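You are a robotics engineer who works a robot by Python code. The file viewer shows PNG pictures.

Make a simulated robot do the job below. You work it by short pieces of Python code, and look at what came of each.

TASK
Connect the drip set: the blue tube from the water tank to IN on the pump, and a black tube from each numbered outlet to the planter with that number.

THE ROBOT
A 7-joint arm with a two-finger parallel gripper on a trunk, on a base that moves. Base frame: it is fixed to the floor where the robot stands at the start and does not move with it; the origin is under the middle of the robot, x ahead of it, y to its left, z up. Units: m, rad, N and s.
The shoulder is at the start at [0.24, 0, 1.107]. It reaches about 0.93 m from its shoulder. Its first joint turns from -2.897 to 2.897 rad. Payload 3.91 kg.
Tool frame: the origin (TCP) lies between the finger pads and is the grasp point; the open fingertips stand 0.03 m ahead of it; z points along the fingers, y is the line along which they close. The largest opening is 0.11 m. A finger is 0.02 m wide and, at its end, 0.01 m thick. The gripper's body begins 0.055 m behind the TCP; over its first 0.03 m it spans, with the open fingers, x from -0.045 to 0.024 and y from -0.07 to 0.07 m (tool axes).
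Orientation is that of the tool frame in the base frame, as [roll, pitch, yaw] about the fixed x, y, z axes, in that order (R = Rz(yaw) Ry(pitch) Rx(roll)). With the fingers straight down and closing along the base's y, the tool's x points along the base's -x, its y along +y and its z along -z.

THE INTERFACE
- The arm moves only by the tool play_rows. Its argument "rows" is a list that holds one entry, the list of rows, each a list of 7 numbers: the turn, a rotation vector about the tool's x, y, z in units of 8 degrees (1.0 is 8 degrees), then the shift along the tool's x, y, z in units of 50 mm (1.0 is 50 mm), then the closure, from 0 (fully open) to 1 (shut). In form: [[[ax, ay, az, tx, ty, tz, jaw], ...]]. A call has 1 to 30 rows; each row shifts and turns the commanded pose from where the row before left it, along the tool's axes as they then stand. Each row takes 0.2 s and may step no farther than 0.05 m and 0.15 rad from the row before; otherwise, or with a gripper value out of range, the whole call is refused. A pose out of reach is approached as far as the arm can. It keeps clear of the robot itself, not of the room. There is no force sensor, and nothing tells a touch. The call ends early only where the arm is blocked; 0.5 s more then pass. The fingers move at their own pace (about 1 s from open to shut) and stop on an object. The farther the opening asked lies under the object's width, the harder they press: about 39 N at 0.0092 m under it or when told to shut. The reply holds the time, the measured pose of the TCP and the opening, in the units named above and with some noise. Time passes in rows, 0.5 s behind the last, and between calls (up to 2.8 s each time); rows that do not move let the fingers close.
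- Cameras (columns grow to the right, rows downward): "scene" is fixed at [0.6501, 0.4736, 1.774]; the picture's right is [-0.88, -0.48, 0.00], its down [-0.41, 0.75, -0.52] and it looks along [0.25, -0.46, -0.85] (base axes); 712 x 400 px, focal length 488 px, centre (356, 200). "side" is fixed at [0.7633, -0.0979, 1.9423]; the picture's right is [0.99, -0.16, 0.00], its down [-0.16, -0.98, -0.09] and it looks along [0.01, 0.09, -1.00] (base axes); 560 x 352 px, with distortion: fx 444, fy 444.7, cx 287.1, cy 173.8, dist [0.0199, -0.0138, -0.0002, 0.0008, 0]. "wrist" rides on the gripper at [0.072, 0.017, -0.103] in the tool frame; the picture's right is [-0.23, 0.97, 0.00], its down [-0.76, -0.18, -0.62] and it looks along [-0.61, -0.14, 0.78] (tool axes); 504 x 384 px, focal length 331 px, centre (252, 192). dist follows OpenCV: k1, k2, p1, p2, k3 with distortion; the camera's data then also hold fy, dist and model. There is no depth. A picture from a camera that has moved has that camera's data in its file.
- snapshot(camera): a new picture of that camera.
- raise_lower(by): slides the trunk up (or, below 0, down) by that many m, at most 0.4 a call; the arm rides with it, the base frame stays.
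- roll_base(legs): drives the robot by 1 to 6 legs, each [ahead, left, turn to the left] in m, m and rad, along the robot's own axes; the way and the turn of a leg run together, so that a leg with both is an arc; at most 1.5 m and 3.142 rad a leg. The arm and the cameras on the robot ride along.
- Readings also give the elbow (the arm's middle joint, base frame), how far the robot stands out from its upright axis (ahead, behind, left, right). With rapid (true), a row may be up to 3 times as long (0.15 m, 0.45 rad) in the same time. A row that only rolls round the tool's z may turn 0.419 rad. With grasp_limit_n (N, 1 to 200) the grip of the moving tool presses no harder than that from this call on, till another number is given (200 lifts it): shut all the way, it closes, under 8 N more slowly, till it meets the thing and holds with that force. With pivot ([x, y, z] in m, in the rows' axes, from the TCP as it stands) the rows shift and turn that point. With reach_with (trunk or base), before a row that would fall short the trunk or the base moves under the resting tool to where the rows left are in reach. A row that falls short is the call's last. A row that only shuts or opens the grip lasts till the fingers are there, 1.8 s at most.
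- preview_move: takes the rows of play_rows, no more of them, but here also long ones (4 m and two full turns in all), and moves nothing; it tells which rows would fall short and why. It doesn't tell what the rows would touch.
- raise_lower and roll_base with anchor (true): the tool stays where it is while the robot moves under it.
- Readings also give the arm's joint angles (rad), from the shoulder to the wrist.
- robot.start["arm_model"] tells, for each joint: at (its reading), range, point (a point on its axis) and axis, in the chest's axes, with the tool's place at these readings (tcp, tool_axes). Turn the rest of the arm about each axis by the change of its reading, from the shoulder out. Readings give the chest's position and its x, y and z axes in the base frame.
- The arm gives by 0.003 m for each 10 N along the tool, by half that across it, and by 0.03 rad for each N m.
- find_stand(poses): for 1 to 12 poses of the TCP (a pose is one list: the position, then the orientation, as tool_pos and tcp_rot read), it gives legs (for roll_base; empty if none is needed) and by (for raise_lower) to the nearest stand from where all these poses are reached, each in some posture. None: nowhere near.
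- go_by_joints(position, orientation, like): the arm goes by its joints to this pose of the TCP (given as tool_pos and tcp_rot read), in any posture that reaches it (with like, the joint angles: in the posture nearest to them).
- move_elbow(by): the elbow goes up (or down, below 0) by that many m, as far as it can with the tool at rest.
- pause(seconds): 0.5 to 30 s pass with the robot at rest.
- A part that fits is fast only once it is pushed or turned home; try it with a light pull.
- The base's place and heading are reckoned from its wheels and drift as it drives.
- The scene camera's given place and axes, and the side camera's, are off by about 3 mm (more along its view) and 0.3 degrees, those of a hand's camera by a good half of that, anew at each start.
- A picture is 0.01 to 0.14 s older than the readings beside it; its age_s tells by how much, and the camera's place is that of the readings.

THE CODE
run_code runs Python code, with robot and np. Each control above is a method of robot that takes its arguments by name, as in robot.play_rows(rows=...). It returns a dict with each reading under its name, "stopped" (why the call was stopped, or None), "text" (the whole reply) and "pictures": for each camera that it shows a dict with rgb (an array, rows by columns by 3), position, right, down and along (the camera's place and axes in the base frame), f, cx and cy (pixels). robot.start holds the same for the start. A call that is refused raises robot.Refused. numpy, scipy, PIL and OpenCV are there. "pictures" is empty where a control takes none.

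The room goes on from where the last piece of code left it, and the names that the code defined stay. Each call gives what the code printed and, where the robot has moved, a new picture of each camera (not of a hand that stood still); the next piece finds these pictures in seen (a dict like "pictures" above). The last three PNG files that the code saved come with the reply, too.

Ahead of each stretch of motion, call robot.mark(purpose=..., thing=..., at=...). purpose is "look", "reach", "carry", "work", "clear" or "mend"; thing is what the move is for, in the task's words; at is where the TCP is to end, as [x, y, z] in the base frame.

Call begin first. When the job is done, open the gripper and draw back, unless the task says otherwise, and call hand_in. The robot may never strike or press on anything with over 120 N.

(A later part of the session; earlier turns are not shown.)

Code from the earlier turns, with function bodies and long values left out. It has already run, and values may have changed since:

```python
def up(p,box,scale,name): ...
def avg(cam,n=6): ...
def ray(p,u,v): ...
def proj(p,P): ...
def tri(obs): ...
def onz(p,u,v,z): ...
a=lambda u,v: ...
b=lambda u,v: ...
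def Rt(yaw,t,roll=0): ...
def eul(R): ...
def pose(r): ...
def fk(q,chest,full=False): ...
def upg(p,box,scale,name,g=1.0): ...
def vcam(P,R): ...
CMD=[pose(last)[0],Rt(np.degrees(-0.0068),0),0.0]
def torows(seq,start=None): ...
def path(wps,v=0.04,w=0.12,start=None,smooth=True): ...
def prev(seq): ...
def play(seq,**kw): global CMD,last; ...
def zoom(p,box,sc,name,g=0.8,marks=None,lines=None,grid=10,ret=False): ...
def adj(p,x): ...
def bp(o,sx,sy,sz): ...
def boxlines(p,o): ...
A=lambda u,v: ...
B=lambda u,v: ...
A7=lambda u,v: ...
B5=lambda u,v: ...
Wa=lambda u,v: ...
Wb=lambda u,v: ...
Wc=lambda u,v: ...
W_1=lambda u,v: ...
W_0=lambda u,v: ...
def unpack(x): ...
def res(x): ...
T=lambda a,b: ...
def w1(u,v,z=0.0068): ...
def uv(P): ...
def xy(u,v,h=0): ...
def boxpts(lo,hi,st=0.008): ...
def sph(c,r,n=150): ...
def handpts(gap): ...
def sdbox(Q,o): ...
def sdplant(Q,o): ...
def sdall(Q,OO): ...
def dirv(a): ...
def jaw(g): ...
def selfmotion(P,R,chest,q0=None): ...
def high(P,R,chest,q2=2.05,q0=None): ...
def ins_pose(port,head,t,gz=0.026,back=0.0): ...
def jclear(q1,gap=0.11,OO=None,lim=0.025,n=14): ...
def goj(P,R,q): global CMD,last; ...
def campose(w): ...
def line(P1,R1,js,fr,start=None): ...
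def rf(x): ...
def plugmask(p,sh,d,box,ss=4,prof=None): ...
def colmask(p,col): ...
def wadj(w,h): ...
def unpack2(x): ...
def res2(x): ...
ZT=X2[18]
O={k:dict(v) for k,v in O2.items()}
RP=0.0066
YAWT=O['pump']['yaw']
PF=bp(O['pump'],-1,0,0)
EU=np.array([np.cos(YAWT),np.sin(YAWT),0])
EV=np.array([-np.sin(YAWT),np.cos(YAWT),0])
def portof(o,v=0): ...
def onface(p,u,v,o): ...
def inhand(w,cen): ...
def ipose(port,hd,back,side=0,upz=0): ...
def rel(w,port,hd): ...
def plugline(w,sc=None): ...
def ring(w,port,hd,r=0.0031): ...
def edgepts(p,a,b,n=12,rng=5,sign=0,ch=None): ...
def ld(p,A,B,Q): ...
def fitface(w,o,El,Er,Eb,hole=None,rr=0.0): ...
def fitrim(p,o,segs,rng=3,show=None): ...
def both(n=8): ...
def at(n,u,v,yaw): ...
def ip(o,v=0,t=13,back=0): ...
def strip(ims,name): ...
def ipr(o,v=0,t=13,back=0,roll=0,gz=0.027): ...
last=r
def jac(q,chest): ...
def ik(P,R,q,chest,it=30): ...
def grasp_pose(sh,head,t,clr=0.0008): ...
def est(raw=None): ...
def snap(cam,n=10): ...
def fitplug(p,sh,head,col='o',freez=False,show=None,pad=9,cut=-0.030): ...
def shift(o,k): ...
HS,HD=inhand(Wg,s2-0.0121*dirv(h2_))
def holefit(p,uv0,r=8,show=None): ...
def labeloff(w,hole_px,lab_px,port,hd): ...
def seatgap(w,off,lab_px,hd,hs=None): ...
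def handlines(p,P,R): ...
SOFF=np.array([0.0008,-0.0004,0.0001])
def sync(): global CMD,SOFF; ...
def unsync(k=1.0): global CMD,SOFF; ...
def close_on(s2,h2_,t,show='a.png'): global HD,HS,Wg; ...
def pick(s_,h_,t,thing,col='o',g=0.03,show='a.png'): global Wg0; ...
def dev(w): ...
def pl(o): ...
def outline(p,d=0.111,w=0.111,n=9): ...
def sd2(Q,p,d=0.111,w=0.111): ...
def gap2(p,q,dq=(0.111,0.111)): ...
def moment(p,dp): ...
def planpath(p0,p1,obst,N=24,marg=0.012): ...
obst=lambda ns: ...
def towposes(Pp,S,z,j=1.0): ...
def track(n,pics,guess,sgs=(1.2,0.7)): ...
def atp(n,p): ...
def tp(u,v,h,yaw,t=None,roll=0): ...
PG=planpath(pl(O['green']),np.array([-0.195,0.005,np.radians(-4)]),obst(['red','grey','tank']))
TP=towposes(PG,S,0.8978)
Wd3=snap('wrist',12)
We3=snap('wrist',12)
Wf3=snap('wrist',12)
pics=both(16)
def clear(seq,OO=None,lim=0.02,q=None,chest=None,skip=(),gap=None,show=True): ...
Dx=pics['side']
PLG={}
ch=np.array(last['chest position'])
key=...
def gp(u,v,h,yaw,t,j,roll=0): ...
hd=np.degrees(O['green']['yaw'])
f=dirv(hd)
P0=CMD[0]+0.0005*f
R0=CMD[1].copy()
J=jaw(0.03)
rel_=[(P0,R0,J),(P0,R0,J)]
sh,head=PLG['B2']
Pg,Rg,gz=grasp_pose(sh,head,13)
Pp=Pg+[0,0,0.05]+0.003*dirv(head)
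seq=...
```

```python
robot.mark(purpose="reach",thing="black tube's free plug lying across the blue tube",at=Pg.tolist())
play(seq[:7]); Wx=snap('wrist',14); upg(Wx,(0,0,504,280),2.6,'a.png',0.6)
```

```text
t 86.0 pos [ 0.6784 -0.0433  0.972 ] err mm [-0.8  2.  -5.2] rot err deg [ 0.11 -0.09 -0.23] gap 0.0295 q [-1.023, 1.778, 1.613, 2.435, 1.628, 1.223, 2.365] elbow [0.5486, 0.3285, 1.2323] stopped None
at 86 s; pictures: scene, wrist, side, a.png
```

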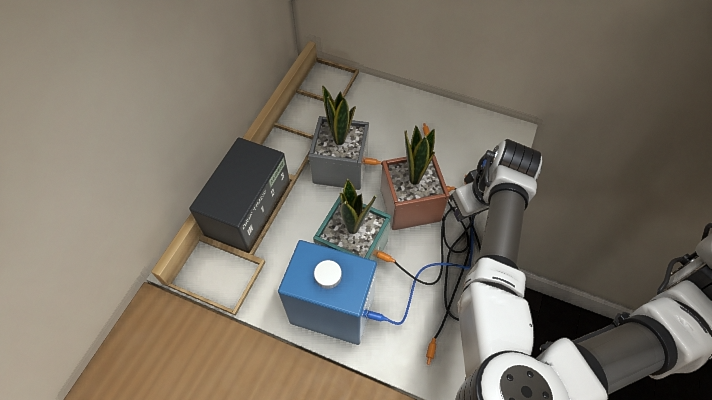

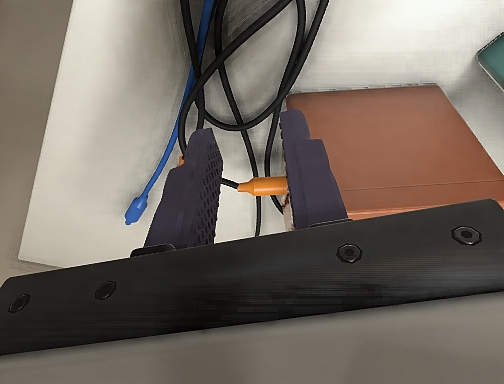

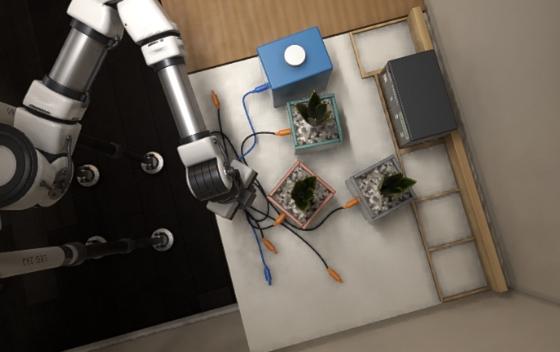

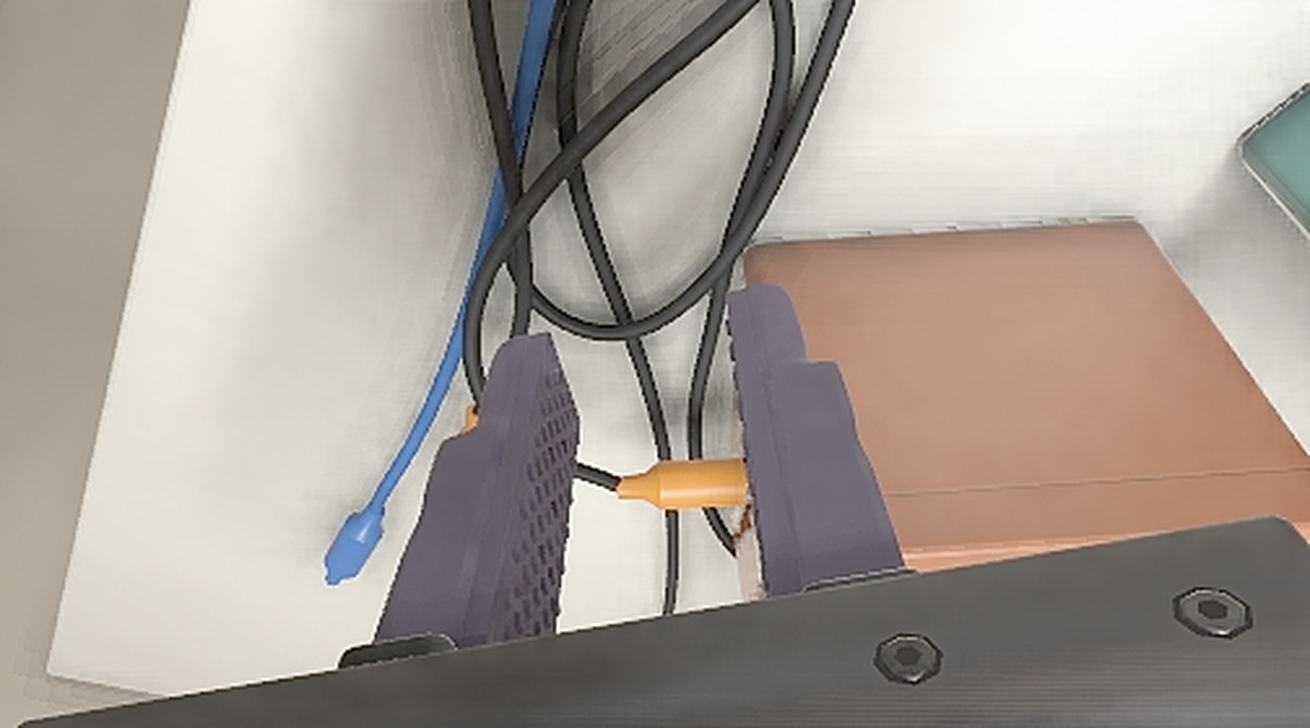

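```python
pics=both(16); strip([zoom(pics['side'],(215,85,305,185),6,'',g=.6,ret=True),zoom(pics['scene'],(365,235,475,335),6,'',g=.6,ret=True)],'b.png')
play(seq[7:]); sync(); Wp=snap('wrist')
s_,h_,c_=fitplug(Wp,sh,head,show='a.png'); print(s_-sh,h_,c_)
```

```text
t 87.2 pos [ 0.7093 -0.1595  0.9396] err mm [ 0.8  0.4 -2. ] rot err deg [ 0.12  0.12 -0.2 ] gap 0.0295 q [-0.641, 1.717, 1.705, 2.201, 1.662, 1.192, 2.522] elbow [0.643, 0.2305, 1.2076] stopped None
sync mm [ 0.4  0.7 -1.5] deg [ 0.18  0.15 -0.26] cum [ 0.4  0.7 -1.5]
[-0.0001 -0.0011  0.    ] -55.60777326353194 38.65949570260341
at 87 s; pictures: scene, wrist, side, b.png, a.png
```

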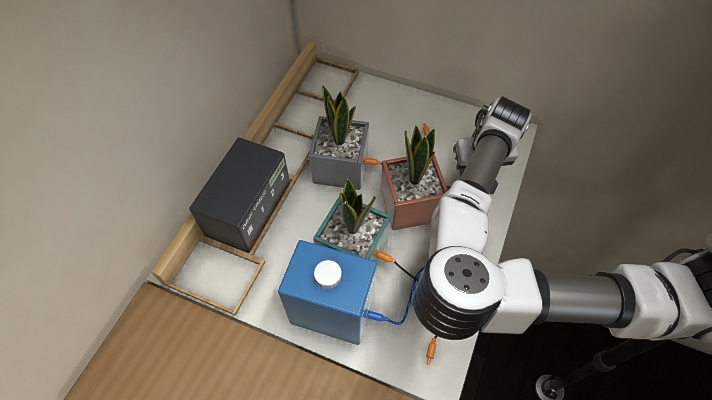

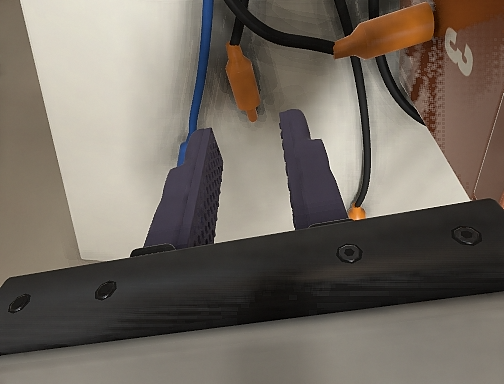

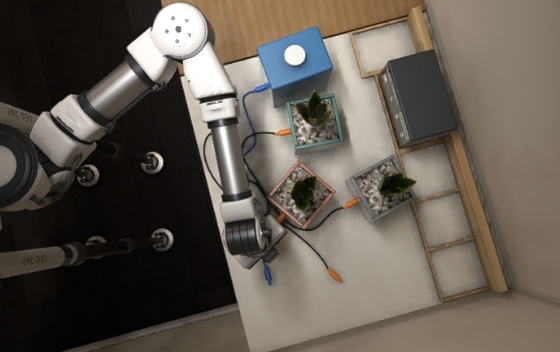

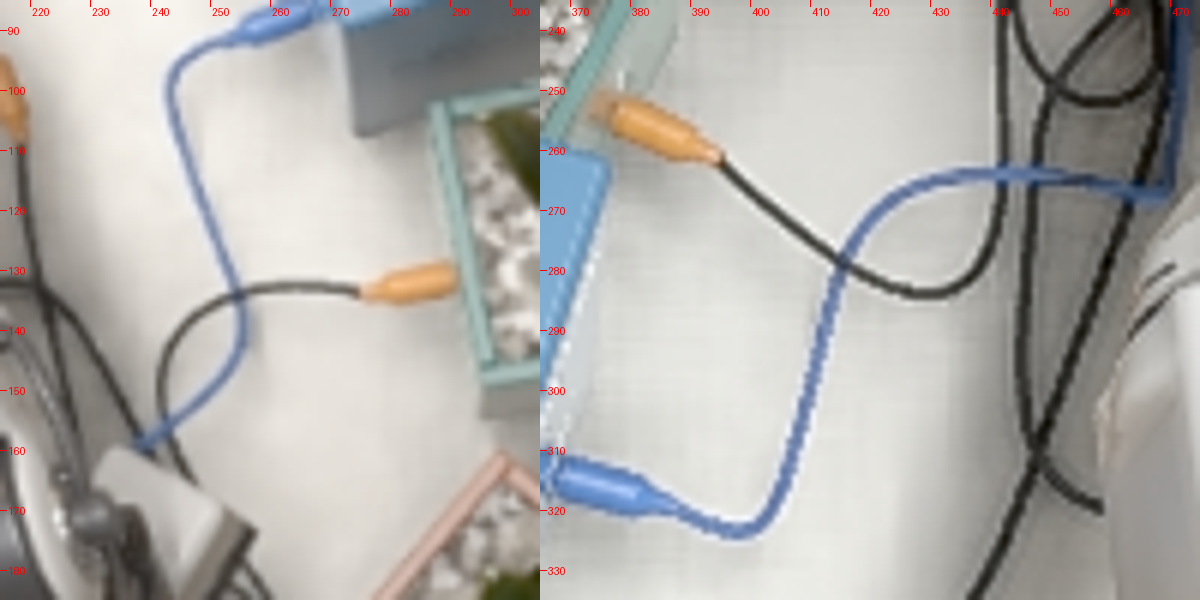

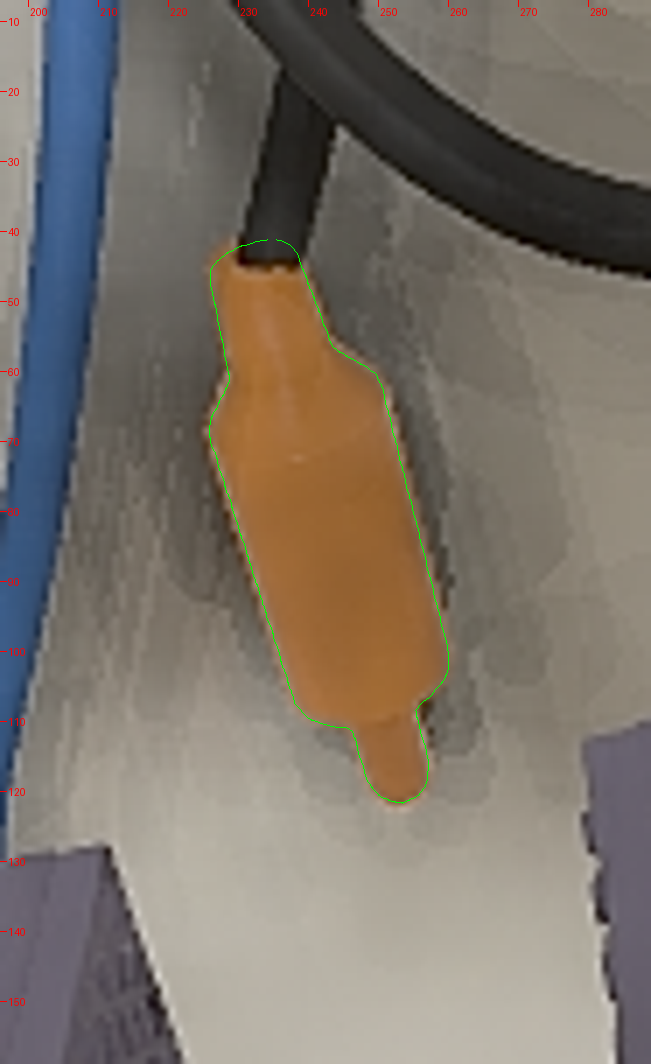

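```python
import inspect
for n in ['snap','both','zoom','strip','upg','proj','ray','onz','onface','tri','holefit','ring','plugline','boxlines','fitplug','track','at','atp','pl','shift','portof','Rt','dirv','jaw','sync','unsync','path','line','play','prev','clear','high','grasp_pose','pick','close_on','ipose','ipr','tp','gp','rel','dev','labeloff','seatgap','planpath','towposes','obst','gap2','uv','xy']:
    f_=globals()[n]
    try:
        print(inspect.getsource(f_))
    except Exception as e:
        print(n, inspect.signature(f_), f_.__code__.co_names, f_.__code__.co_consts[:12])
```

```text
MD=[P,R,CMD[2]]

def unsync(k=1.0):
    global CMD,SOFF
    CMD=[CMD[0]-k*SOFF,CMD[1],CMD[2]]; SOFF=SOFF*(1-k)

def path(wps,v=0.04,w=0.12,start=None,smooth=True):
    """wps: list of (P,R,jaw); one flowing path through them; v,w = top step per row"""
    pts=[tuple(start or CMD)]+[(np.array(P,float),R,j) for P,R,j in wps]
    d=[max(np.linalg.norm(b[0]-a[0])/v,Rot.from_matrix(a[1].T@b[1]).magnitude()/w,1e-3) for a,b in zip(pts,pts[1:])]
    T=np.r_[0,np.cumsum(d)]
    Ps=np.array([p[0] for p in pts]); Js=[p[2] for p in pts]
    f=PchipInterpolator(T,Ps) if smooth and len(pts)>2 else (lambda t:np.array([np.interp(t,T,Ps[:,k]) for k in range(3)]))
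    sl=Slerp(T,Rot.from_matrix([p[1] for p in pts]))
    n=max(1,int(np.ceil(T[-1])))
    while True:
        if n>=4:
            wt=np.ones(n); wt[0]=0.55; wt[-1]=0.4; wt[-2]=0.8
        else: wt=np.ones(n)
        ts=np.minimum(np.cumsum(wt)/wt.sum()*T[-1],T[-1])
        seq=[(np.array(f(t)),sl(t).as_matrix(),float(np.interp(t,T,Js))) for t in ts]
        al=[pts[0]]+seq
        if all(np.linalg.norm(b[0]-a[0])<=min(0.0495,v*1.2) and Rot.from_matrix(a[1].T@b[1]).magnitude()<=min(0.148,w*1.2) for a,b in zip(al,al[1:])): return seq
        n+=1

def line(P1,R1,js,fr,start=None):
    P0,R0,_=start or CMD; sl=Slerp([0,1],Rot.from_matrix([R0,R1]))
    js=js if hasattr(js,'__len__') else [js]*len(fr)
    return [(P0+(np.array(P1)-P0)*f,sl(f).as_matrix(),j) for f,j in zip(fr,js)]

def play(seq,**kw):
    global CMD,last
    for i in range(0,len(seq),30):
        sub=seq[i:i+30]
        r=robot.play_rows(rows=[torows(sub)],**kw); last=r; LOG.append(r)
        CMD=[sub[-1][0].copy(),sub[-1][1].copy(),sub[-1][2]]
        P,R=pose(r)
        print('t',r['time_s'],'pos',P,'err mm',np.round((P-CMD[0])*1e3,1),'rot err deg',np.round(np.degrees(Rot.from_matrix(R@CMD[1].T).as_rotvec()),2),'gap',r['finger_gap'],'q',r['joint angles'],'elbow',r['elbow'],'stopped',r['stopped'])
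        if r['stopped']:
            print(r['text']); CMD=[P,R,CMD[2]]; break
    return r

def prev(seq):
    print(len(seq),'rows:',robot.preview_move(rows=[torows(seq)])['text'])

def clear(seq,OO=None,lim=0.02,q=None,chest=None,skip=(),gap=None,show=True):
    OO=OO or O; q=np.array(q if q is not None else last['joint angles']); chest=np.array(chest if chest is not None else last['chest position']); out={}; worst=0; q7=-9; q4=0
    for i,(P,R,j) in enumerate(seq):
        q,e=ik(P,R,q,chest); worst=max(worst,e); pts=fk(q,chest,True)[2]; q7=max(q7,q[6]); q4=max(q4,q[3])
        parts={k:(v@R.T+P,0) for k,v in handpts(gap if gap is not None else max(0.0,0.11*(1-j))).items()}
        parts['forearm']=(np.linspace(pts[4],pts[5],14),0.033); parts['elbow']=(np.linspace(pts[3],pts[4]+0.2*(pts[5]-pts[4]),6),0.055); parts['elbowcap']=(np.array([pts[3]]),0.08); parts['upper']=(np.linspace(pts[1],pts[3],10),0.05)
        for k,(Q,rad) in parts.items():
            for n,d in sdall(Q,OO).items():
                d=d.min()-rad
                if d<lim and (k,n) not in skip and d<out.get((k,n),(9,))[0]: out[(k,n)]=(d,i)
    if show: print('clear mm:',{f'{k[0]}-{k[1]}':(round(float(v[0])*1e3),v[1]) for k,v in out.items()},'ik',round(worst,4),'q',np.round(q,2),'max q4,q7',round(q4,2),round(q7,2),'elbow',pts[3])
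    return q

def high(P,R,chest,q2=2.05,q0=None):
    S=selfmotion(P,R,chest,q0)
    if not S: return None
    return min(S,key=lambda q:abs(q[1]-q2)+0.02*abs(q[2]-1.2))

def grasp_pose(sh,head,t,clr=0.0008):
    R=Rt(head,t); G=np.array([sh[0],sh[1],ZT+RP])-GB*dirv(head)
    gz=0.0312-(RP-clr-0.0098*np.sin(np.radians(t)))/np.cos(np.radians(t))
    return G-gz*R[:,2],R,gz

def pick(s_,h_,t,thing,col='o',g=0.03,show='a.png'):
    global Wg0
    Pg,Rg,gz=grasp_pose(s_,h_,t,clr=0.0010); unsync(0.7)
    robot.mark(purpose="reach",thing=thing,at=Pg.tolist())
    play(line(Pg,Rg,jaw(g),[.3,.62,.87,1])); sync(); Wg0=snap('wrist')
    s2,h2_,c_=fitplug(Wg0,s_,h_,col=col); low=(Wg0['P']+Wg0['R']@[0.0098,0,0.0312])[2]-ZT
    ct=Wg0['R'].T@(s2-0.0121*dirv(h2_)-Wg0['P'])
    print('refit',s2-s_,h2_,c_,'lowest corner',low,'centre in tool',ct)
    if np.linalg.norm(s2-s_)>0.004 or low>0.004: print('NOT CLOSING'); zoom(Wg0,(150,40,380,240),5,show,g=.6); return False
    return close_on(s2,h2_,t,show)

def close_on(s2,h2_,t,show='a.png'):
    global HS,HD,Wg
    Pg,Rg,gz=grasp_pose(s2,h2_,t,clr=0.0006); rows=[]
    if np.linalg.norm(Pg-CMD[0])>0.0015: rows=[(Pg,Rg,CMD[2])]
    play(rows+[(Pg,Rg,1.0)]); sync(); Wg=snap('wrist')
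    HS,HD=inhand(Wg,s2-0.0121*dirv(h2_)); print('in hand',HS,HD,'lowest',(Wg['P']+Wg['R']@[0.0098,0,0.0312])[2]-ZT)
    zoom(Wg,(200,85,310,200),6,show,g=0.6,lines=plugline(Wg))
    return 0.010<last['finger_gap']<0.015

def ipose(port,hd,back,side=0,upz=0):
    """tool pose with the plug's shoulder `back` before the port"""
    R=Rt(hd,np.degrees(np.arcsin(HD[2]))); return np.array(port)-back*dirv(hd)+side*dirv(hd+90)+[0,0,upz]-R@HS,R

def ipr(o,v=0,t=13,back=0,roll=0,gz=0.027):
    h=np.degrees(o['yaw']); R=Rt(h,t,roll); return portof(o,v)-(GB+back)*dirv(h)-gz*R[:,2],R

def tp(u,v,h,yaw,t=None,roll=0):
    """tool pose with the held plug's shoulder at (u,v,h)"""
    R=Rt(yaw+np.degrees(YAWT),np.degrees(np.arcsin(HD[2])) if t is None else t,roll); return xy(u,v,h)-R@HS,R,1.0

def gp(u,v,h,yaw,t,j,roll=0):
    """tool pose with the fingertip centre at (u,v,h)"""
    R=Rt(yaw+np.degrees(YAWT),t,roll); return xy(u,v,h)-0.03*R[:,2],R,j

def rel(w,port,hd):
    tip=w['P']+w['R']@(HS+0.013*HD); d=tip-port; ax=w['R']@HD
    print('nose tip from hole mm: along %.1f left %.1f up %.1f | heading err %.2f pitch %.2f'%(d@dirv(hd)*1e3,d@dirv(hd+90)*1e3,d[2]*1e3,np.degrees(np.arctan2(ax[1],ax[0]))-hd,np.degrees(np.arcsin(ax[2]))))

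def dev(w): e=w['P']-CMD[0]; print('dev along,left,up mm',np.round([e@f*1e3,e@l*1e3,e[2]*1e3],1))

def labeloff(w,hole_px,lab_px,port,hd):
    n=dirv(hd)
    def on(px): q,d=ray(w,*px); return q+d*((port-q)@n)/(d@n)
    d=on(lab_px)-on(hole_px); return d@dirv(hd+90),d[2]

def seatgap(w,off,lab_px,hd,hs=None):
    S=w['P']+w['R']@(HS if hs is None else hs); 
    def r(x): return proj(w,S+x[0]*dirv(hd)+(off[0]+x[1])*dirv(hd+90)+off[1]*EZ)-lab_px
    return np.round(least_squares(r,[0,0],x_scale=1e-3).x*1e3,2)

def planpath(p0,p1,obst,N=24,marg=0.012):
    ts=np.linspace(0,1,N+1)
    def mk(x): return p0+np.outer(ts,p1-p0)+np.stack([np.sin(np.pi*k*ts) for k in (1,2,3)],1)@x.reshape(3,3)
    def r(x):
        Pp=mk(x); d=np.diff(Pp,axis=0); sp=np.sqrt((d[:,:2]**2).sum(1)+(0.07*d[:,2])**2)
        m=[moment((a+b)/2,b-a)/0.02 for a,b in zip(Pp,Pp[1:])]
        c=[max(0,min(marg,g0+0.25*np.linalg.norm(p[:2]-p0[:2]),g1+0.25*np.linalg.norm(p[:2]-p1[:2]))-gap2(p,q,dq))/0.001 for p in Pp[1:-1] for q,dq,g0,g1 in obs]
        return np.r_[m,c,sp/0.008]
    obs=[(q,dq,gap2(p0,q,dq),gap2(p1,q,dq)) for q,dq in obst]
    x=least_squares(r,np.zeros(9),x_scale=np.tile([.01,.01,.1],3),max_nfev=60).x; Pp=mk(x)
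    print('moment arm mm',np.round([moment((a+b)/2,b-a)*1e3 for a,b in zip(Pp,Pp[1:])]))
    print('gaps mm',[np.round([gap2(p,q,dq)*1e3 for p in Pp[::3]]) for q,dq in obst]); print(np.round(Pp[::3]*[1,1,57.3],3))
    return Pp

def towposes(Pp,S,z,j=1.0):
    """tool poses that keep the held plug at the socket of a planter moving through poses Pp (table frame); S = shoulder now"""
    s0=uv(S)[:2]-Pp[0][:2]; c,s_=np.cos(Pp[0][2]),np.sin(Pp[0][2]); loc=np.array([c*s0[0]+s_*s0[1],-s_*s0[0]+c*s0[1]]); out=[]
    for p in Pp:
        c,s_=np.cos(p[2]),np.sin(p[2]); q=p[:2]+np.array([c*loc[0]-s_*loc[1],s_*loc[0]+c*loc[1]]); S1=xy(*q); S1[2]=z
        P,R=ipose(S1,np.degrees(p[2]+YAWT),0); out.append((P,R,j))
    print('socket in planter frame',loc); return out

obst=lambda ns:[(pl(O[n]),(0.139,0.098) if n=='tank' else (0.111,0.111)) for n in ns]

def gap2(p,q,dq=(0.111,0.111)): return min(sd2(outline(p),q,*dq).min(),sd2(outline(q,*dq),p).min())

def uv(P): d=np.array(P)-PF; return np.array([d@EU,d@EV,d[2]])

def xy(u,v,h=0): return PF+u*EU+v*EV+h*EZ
at 87 s; pictures: none, as the robot has not moved
```

```python
Sd=snap('side',4); Sc=snap('scene',4); Ww=snap('wrist',2)
zoom(Sd,(130,20,480,340),3,'a.png',g=0.7); zoom(Sc,(130,20,560,380),2.5,'b.png',g=0.7); zoom(Ww,(0,0,504,384),2,'c.png',g=.7)
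print(s_,h_,CMD,SOFF,PLG, last['joint angles'],last['chest position'])
```

```text
Traceback (most recent call last):
  File "code79", line 2, in <module>
    zoom(Sd,(130,20,480,340),3,'a.png',g=0.7); zoom(Sc,(130,20,560,380),2.5,'b.png',g=0.7); zoom(Ww,(0,0,504,384),2,'c.png',g=.7)
                                               ~~~~^^^^^^^^^^^^^^^^^^^^^^^^^^^^^^^^^^^^^^^
  File "code10", line 6, in zoom
    im=Image.fromarray(x).crop(box); im=im.resize((im.width*sc,im.height*sc),Image.BICUBIC); d=ImageDraw.Draw(im)
                                        ~~~~~~~~~^^^^^^^^^^^^^^^^^^^^^^^^^^^^^^^^^^^^^^^^^^
TypeError: 'float' object cannot be interpreted as an integer
at 87 s; pictures: a.png
```

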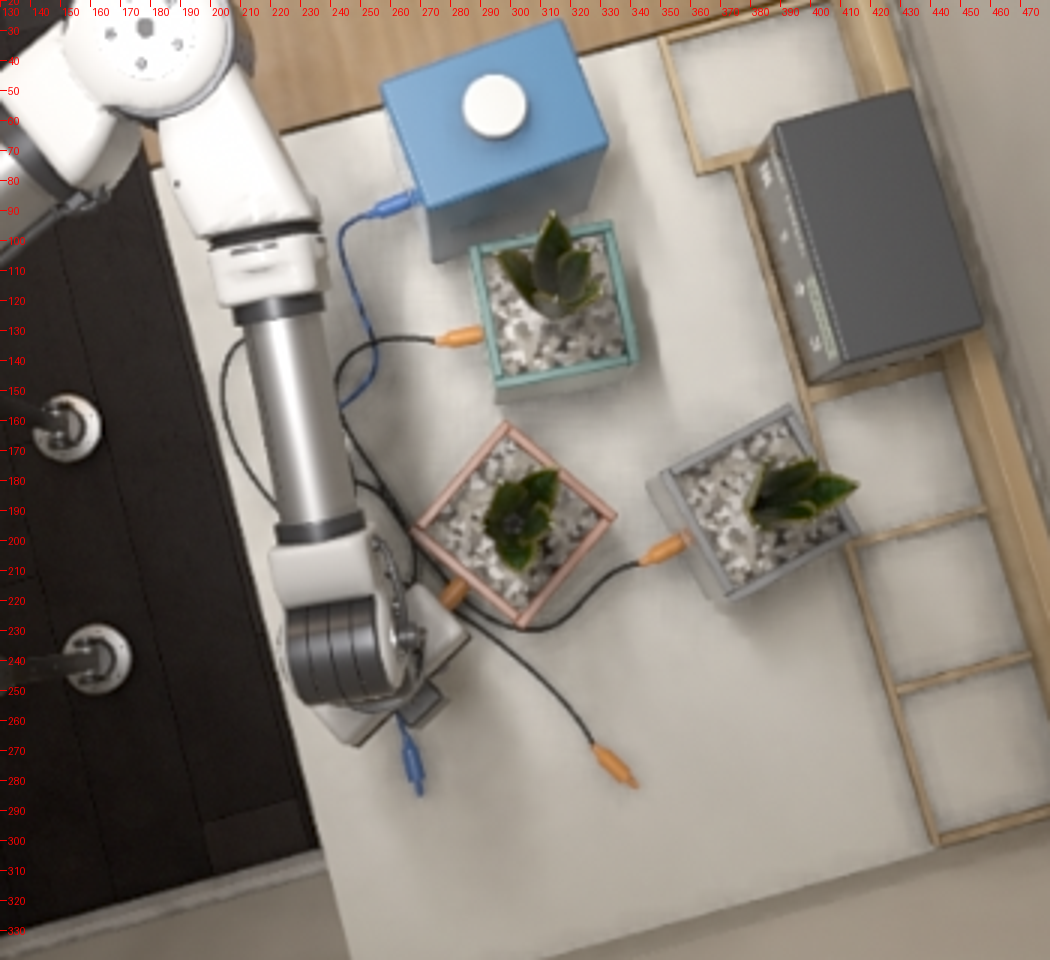

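```python
zoom(Sc,(130,20,560,380),3,'b.png',g=0.7); zoom(Ww,(0,0,504,384),2,'c.png',g=.7)
print(s_,h_,CMD,SOFF,PLG, last['joint angles'],last['chest position'])
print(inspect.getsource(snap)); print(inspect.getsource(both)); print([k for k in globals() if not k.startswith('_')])
```

```text
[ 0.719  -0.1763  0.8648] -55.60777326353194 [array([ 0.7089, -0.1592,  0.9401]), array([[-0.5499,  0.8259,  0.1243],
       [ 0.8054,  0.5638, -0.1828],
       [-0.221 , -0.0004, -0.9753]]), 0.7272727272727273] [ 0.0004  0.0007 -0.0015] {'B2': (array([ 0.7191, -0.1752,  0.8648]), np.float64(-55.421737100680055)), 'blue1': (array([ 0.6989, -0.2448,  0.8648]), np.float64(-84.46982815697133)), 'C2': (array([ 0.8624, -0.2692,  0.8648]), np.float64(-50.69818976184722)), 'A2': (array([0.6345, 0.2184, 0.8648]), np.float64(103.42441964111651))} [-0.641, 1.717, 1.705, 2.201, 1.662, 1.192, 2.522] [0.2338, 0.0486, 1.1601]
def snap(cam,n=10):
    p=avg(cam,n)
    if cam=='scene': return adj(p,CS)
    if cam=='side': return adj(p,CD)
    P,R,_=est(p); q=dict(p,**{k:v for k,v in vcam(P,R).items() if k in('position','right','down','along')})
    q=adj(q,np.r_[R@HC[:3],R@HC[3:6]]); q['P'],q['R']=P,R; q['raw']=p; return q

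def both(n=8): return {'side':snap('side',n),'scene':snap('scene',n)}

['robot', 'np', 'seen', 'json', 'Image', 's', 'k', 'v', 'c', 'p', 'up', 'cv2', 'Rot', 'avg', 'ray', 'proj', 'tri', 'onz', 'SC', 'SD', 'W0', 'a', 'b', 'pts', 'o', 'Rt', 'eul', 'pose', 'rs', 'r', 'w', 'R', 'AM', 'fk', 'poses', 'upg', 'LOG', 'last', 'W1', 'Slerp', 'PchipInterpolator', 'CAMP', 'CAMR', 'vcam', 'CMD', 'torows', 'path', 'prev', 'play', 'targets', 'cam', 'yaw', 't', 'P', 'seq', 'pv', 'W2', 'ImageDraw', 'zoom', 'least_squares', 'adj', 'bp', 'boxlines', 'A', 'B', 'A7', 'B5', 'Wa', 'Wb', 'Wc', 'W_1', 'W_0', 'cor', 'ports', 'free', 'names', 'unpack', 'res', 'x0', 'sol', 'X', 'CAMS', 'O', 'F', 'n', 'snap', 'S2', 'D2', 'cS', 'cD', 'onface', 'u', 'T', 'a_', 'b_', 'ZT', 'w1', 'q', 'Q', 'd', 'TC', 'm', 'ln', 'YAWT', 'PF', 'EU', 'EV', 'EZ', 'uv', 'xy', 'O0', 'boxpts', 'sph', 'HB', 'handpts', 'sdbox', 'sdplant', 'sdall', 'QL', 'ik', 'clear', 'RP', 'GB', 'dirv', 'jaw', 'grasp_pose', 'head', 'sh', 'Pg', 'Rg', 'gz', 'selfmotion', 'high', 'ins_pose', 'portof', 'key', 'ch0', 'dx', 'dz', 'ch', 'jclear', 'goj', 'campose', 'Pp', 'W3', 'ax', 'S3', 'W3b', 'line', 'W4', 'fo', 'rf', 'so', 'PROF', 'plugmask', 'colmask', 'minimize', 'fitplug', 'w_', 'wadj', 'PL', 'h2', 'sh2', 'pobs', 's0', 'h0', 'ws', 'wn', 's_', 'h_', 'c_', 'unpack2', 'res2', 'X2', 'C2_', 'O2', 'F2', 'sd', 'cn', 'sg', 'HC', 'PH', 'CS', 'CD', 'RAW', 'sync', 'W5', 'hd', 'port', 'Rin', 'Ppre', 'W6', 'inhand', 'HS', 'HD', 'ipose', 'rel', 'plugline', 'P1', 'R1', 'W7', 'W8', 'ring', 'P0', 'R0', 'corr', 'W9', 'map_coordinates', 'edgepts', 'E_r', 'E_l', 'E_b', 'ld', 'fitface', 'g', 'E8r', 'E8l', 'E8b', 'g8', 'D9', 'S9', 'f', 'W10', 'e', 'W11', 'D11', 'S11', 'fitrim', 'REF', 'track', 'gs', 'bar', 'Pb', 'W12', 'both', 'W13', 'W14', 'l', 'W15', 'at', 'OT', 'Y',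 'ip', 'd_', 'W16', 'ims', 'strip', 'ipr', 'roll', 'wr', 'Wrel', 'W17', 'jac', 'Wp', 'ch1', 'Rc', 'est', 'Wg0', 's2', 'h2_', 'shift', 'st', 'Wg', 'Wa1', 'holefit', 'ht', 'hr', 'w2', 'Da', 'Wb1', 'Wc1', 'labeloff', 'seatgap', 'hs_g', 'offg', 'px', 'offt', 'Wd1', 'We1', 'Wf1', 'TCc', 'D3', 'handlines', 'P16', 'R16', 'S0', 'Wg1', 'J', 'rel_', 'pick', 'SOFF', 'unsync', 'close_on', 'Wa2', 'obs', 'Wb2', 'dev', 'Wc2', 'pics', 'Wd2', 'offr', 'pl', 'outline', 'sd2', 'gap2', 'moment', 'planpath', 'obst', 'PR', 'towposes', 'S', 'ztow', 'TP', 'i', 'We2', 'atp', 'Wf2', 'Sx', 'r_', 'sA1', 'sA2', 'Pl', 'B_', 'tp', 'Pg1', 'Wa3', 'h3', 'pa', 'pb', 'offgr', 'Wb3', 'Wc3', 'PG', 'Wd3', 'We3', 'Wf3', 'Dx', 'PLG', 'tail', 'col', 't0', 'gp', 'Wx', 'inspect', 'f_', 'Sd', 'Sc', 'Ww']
at 87 s; pictures: b.png, c.png
```

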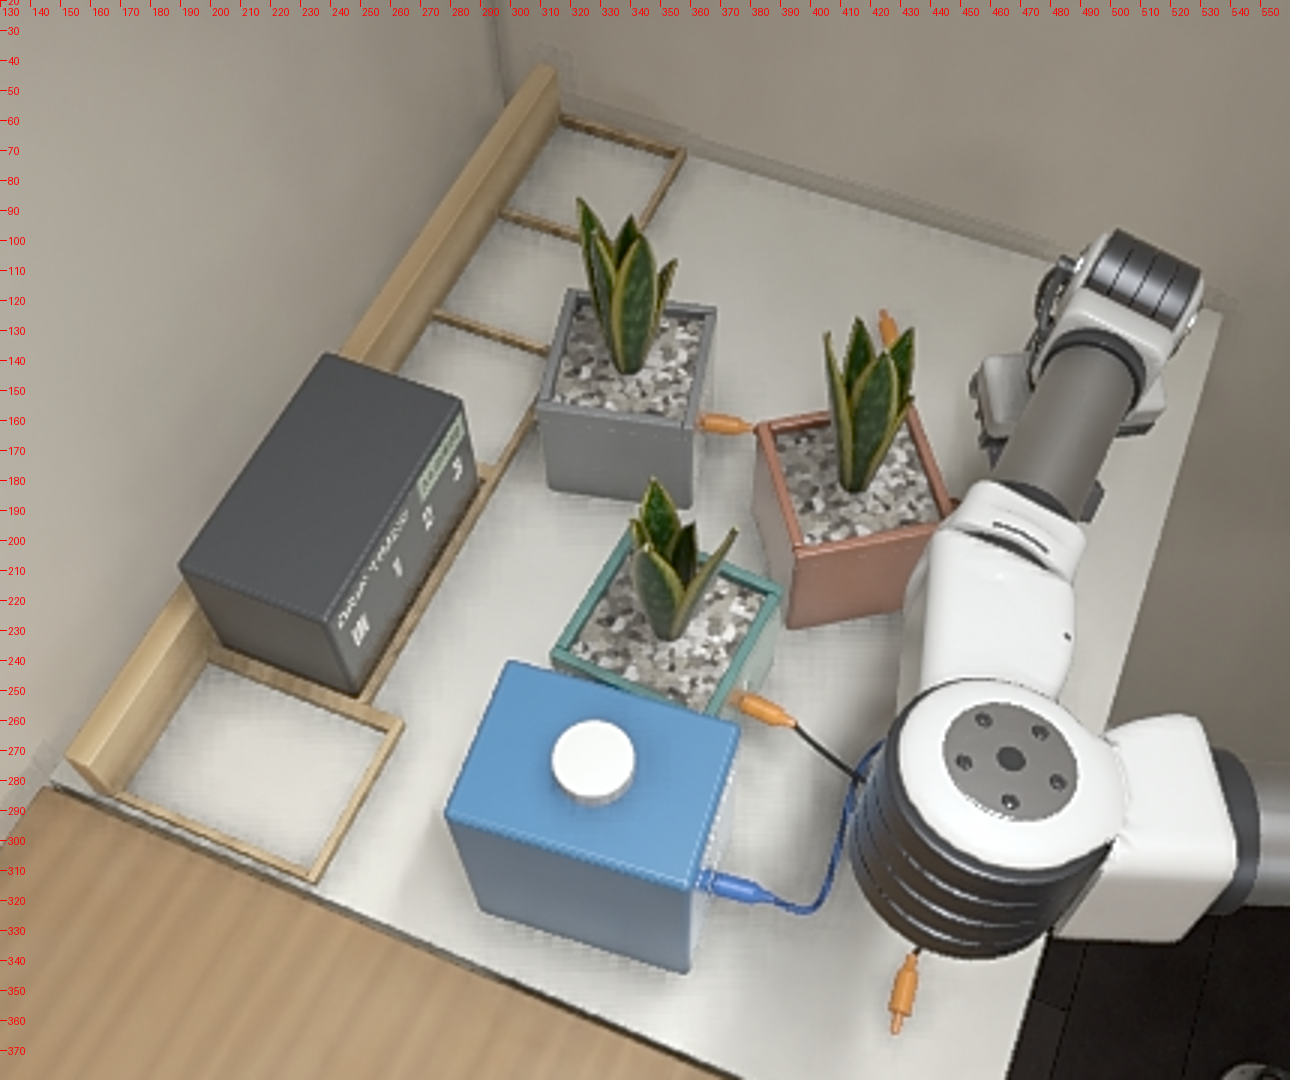

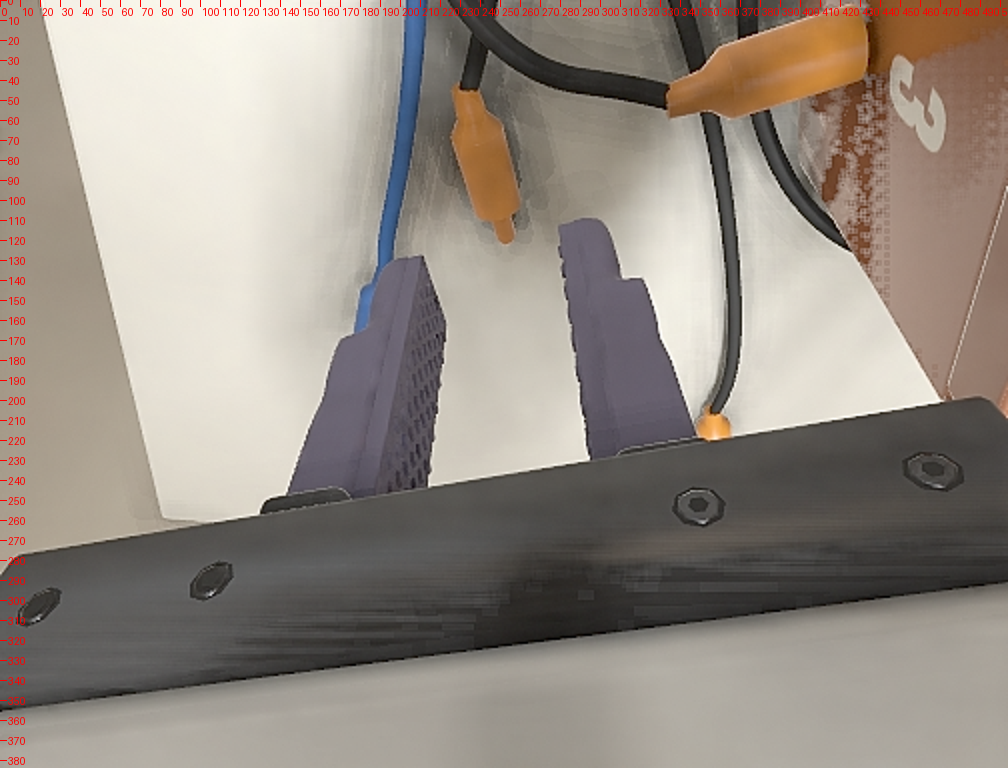

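```python
print(type(Dx), Dx.keys() if isinstance(Dx,dict) else '')
zoom(Dx,(180,40,400,300),5,'a.png',g=0.7)
print(type(Wx)); zoom(Wx,(0,0,504,384),2,'b.png',g=.7)
print(O); print(PF,EU,EV)
```

```text
<class 'dict'> dict_keys(['position', 'right', 'down', 'along', 'f', 'cx', 'cy', 'fy', 'dist', 'model', 'age_s', 'rgb'])
<class 'dict'>
{'tank': {'x': np.float64(0.8357072646465087), 'y': np.float64(0.2260480080505948), 'yaw': np.float64(0.19139410348414418), 'z': np.float64(0.8581557837246108), 'd': np.float64(0.13689071716625226), 'w': np.float64(0.09583863149486435), 'h': np.float64(0.16820254325127684)}, 'pump': {'x': np.float64(1.1085556472278424), 'y': np.float64(0.11463651454867481), 'yaw': np.float64(0.09937418373306438), 'z': np.float64(0.8581557837246108), 'd': np.float64(0.10565160607378438), 'w': np.float64(0.18704939315821753), 'h': np.float64(0.11218500743319561)}, 'green': {'x': np.float64(0.8610411846867196), 'y': np.float64(0.0954531044892415), 'yaw': np.float64(0.010628194287594133), 'z': np.float64(0.8581557837246108), 'd': np.float64(0.10864832979698542), 'w': np.float64(0.1089450066005798), 'h': np.float64(0.10398483837758217)}, 'red': {'x': np.float64(0.8040256760589817), 'y': np.float64(-0.06132404257490377), 'yaw': np.float64(0.7096344771208074), 'z': np.float64(0.8581557837246108), 'd': np.float64(0.10864832979698542), 'w': np.float64(0.1089450066005798), 'h': np.float64(0.10398483837758217)}, 'grey': {'x': np.float64(0.9876606370081146), 'y': np.float64(-0.07566419819989192), 'yaw': np.float64(0.33560387348232146), 'z': np.float64(0.8581557837246108), 'd': np.float64(0.10864832979698542), 'w': np.float64(0.1089450066005798), 'h': np.float64(0.10398483837758217)}}
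[1.056  0.1094 0.8582] [0.9951 0.0992 0.    ] [-0.0992  0.9951  0.    ]
at 87 s; pictures: a.png, b.png
```

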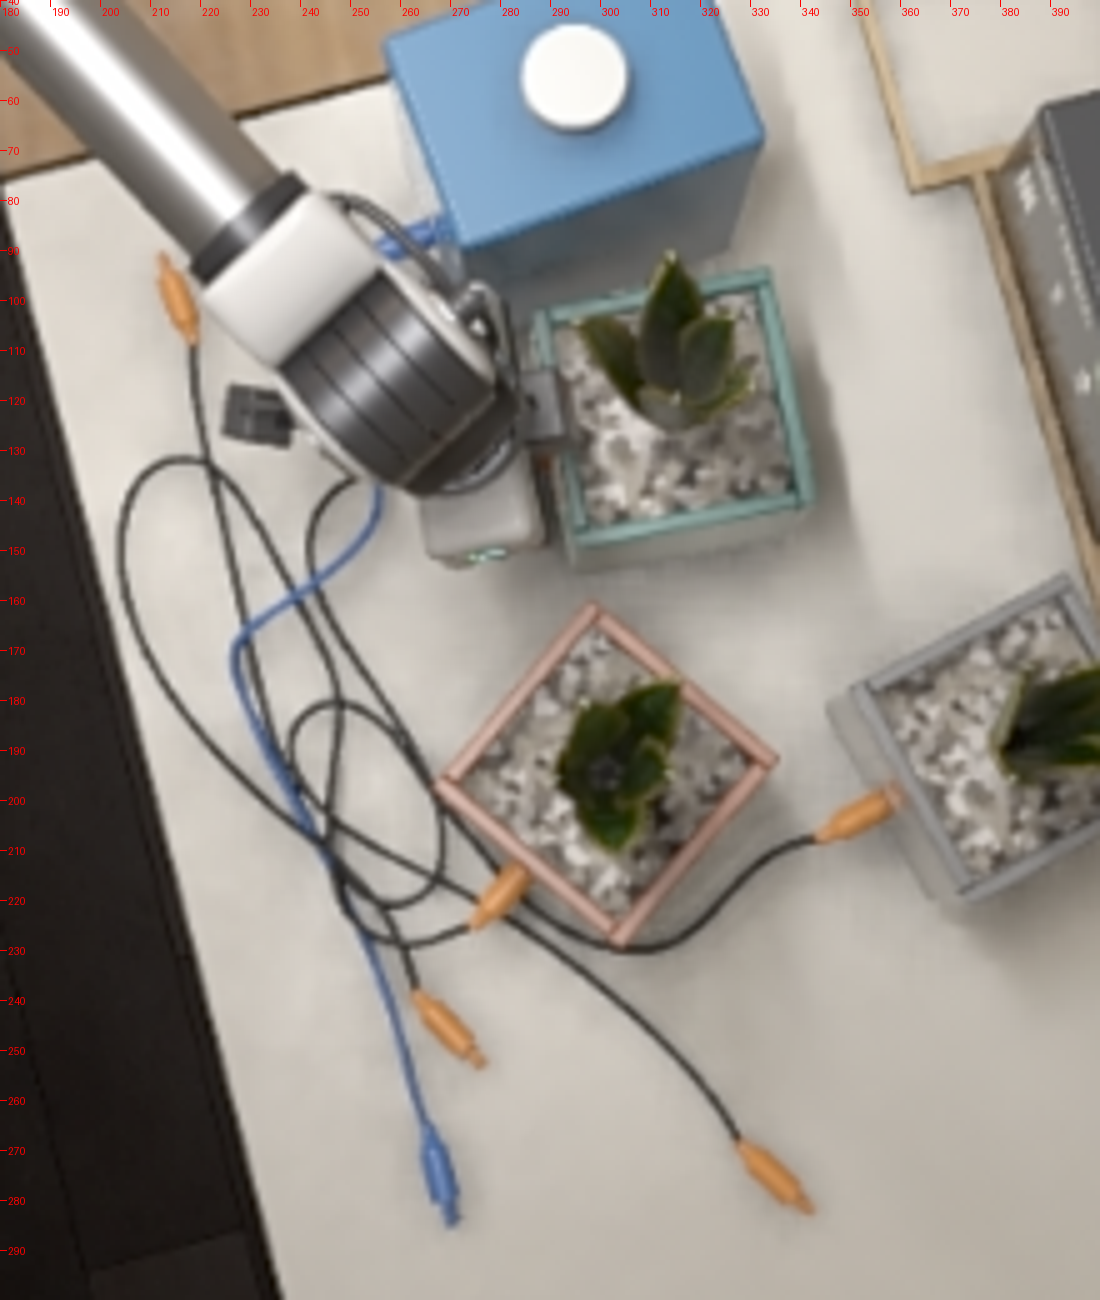

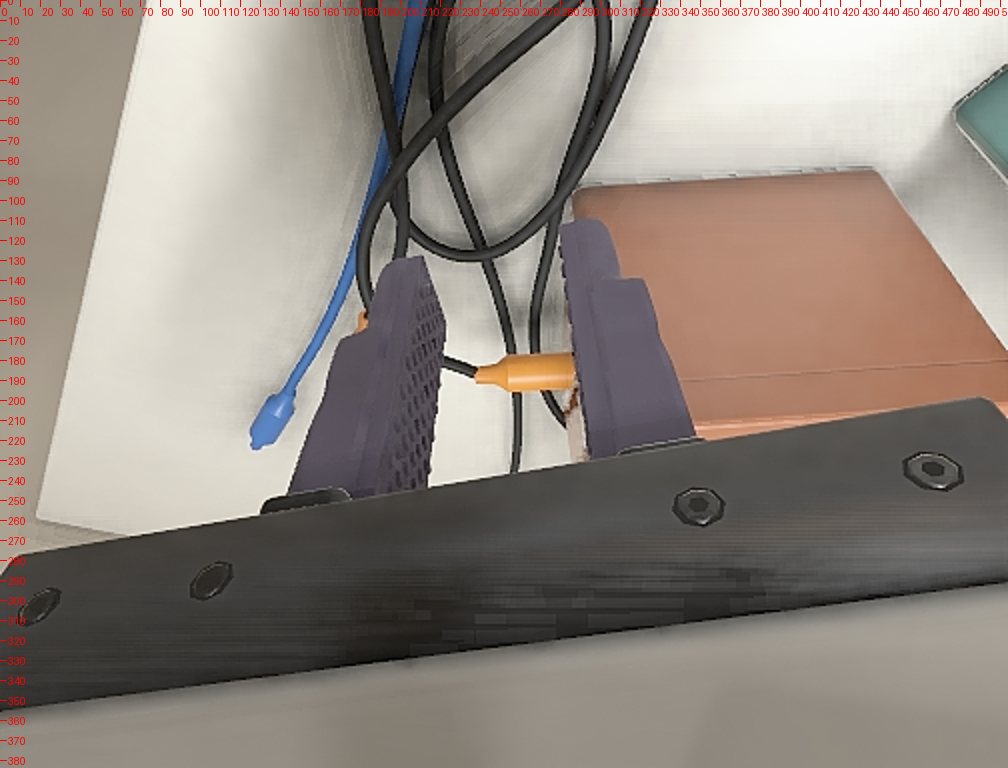

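```python
s_n,h_n,c_=fitplug(Ww,s_,h_); print(s_n,h_n,c_)
ok=pick(s_,h_,13,"free plug of planter 3's black tube"); print(ok)
```

```text
[ 0.719  -0.1763  0.8648] -55.60777326353194 38.426671037664235
t 88.3 pos [ 0.7067 -0.1579  0.8935] err mm [-0.   0.5  1.7] rot err deg [-0.5  -0.1   0.01] gap 0.0294 q [-0.63, 1.658, 1.812, 2.199, 1.785, 1.131, 2.491] elbow [0.6433, 0.2287, 1.1841] stopped None
sync mm [-1.3 -0.3  2.4] deg [-0.59 -0.05 -0.1 ] cum [-1.2 -0.1  2. ]
refit [ 0.0005 -0.0001  0.    ] -52.990612387020754 60.241565067902094 lowest corner 0.00340575295749479 centre in tool [-0.0034  0.0012  0.0311]
t 89.4 pos [ 0.7034 -0.161   0.8948] err mm [-3.  -1.9  3.4] rot err deg [-0.44  0.48 -0.02] gap 0.0126 q [-0.62, 1.656, 1.812, 2.201, 1.787, 1.143, 2.431] elbow [0.6466, 0.2271, 1.1827] stopped None
sync mm [-4.8 -1.9  3.2] deg [-0.44  0.46 -0.04] cum [-6.  -2.   5.2]
in hand [-0.0157  0.      0.0342] [-0.9741  0.      0.2262] lowest 0.0037794376606253843
True
at 90 s; pictures: scene, wrist, side, a.png
```

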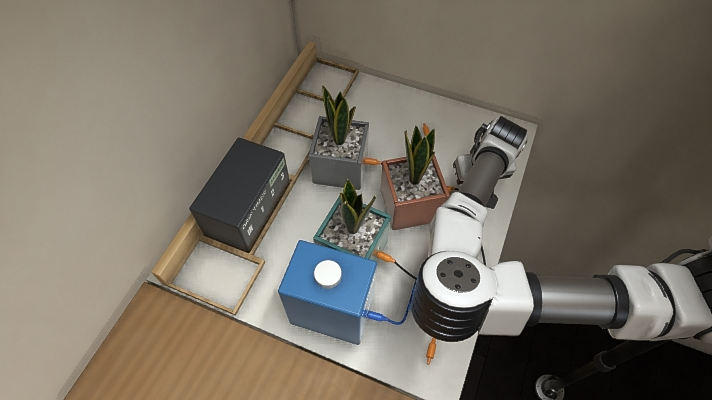

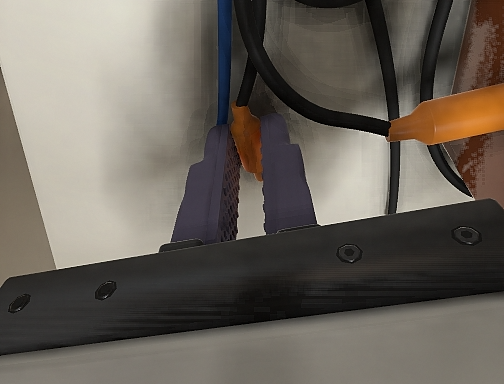

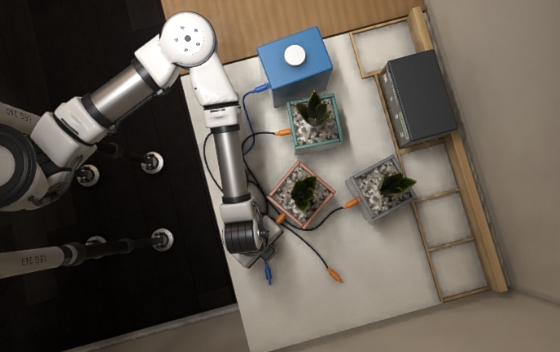

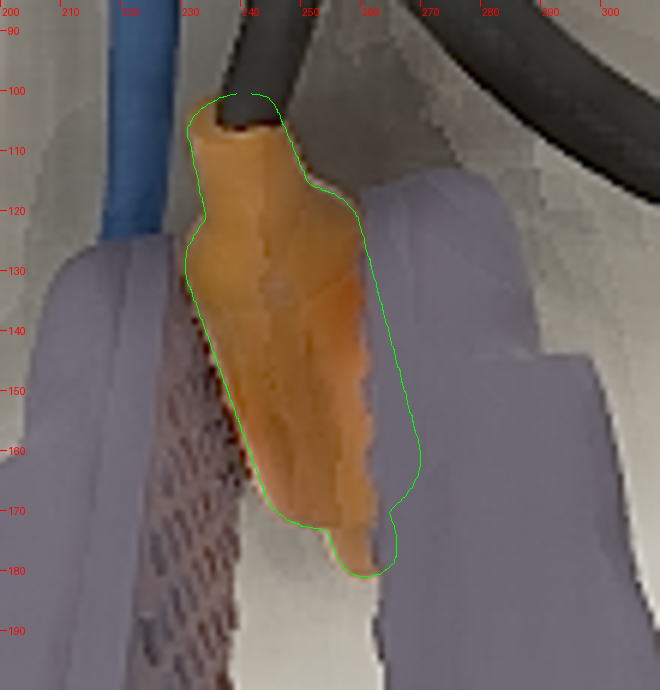

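```python
print(uv(s_),uv(PLG['blue1'][0]),uv(PLG['C2'][0]),uv(PLG['A2'][0]))
for px in [(204,150),(215,132),(220,190),(243,208),(228,170)]: print(px,uv(onz(Dx,*px,ZT)))
for px in [(181,78),(232,295)]: print('edge',uv(onz(Dx,*px,ZT)))
yw=-72-np.degrees(YAWT)
S0=uv(CMD[0]+CMD[1]@HS); print(S0)
wps=[tp(S0[0]-0.004,S0[1]-0.002,0.03,-62),tp(-0.405,-0.265,0.035,yw+4),tp(-0.428,-0.272,0.02,yw),tp(-0.428,-0.272,0.008,yw)]
seq=path(wps,v=0.025); print(len(seq)); q=clear(seq,gap=0.013)
Pg,Rg,gz=grasp_pose(*PLG['blue1'],13)
for dx in (0,0.03,0.06,0.08):
    ch=np.array(last['chest position'])+[dx,0,0]
    for q2 in (1.65,1.87):
        print(dx,q2,np.round(high(Pg,Rg,ch,q2,q0=np.array(last['joint angles'])),2))
print(last['text'])
```

```text
[-0.3637 -0.2509  0.0066] [-0.3904 -0.317   0.0066] [-0.2302 -0.3575  0.0066] [-0.4086  0.1503  0.0066]
(204, 150) [-0.4657  0.0274  0.    ]
(215, 132) [-0.4284  0.0639  0.    ]
(220, 190) [-0.4519 -0.0785  0.    ]
(243, 208) [-0.4086 -0.1356  0.    ]
(228, 170) [-0.4208 -0.0359  0.    ]
edge [-0.4768  0.2182 -0.    ]
edge [-0.4861 -0.3295  0.    ]
[-0.3678 -0.2538  0.0067]
5
clear mm: {'fingers-table': (6, 4)} ik 0.0 q [-0.57  1.66  1.81  2.29  1.77  1.13  2.64] max q4,q7 2.29 2.65 elbow [0.6529 0.2123 1.185 ]
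0 1.65 [-0.44  1.65  1.81  2.06  1.64  1.09  2.99]
0 1.87 [-0.44  1.65  1.81  2.06  1.64  1.09  2.99]
0.03 1.65 [-0.45  1.65  1.81  2.14  1.69  1.1   2.9 ]
0.03 1.87 [-0.37  1.88  1.96  2.14  1.57  0.86  2.89]
0.06 1.65 [-0.44  1.65  1.81  2.22  1.73  1.11  2.81]
0.06 1.87 [-0.37  1.86  1.94  2.22  1.64  0.89  2.78]
0.08 1.65 [-0.43  1.65  1.82  2.27  1.76  1.12  2.74]
0.08 1.87 [-0.36  1.86  1.94  2.27  1.68  0.9   2.7 ]
time_s: 89.4
tool_pos: [0.7034, -0.161, 0.8948]
tcp_rot: [-3.13, 0.228, 2.219]
finger_gap: 0.0126
joint angles: [-0.62, 1.656, 1.812, 2.201, 1.787, 1.143, 2.431]
elbow: [0.6466, 0.2271, 1.1827]
joints allow a turn about the tool's z of: [0.524, -5.76]
trunk travel left (down, up): [-0.675, 0.007]
robot x, y, heading: [0.0911, 0.0498, -0.009]
stands out: [0.661, 0.34, 0.34, 0.34]
chest position: [0.2314, 0.0485, 1.1606]
chest axes: [[1.0, -0.0078, 0.002], [0.0078, 1.0, -0.0003], [-0.002, 0.0003, 1.0]]
at 90 s; pictures: none, as the robot has not moved
```

```python
unsync(0.5)
wps=[tp(S0[0]-0.003,S0[1]-0.002,0.026,-62),tp(-0.402,-0.266,0.032,yw+4),tp(-0.428,-0.276,0.02,yw),tp(-0.429,-0.277,0.009,yw)]
seq=path(wps,v=0.022)
robot.mark(purpose="carry",thing="planter 3's black tube, off the blue tube",at=seq[-1][0].tolist())
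play(seq); Ww=snap('wrist'); print(uv(Ww['P']+Ww['R']@HS)); zoom(Ww,(150,0,400,240),4,'a.png',g=.6,lines=plugline(Ww))
```

```text
t 91.1 pos [ 0.6507 -0.1843  0.8949] err mm [ 1.2  2.6 -2. ] rot err deg [ 0.71 -1.04  0.34] gap 0.0126 q [-0.555, 1.656, 1.822, 2.29, 1.806, 1.141, 2.608] elbow [0.6568, 0.206, 1.1842] stopped None
[-0.4274 -0.2745  0.007 ]
at 91 s; pictures: scene, wrist, side, a.png
```

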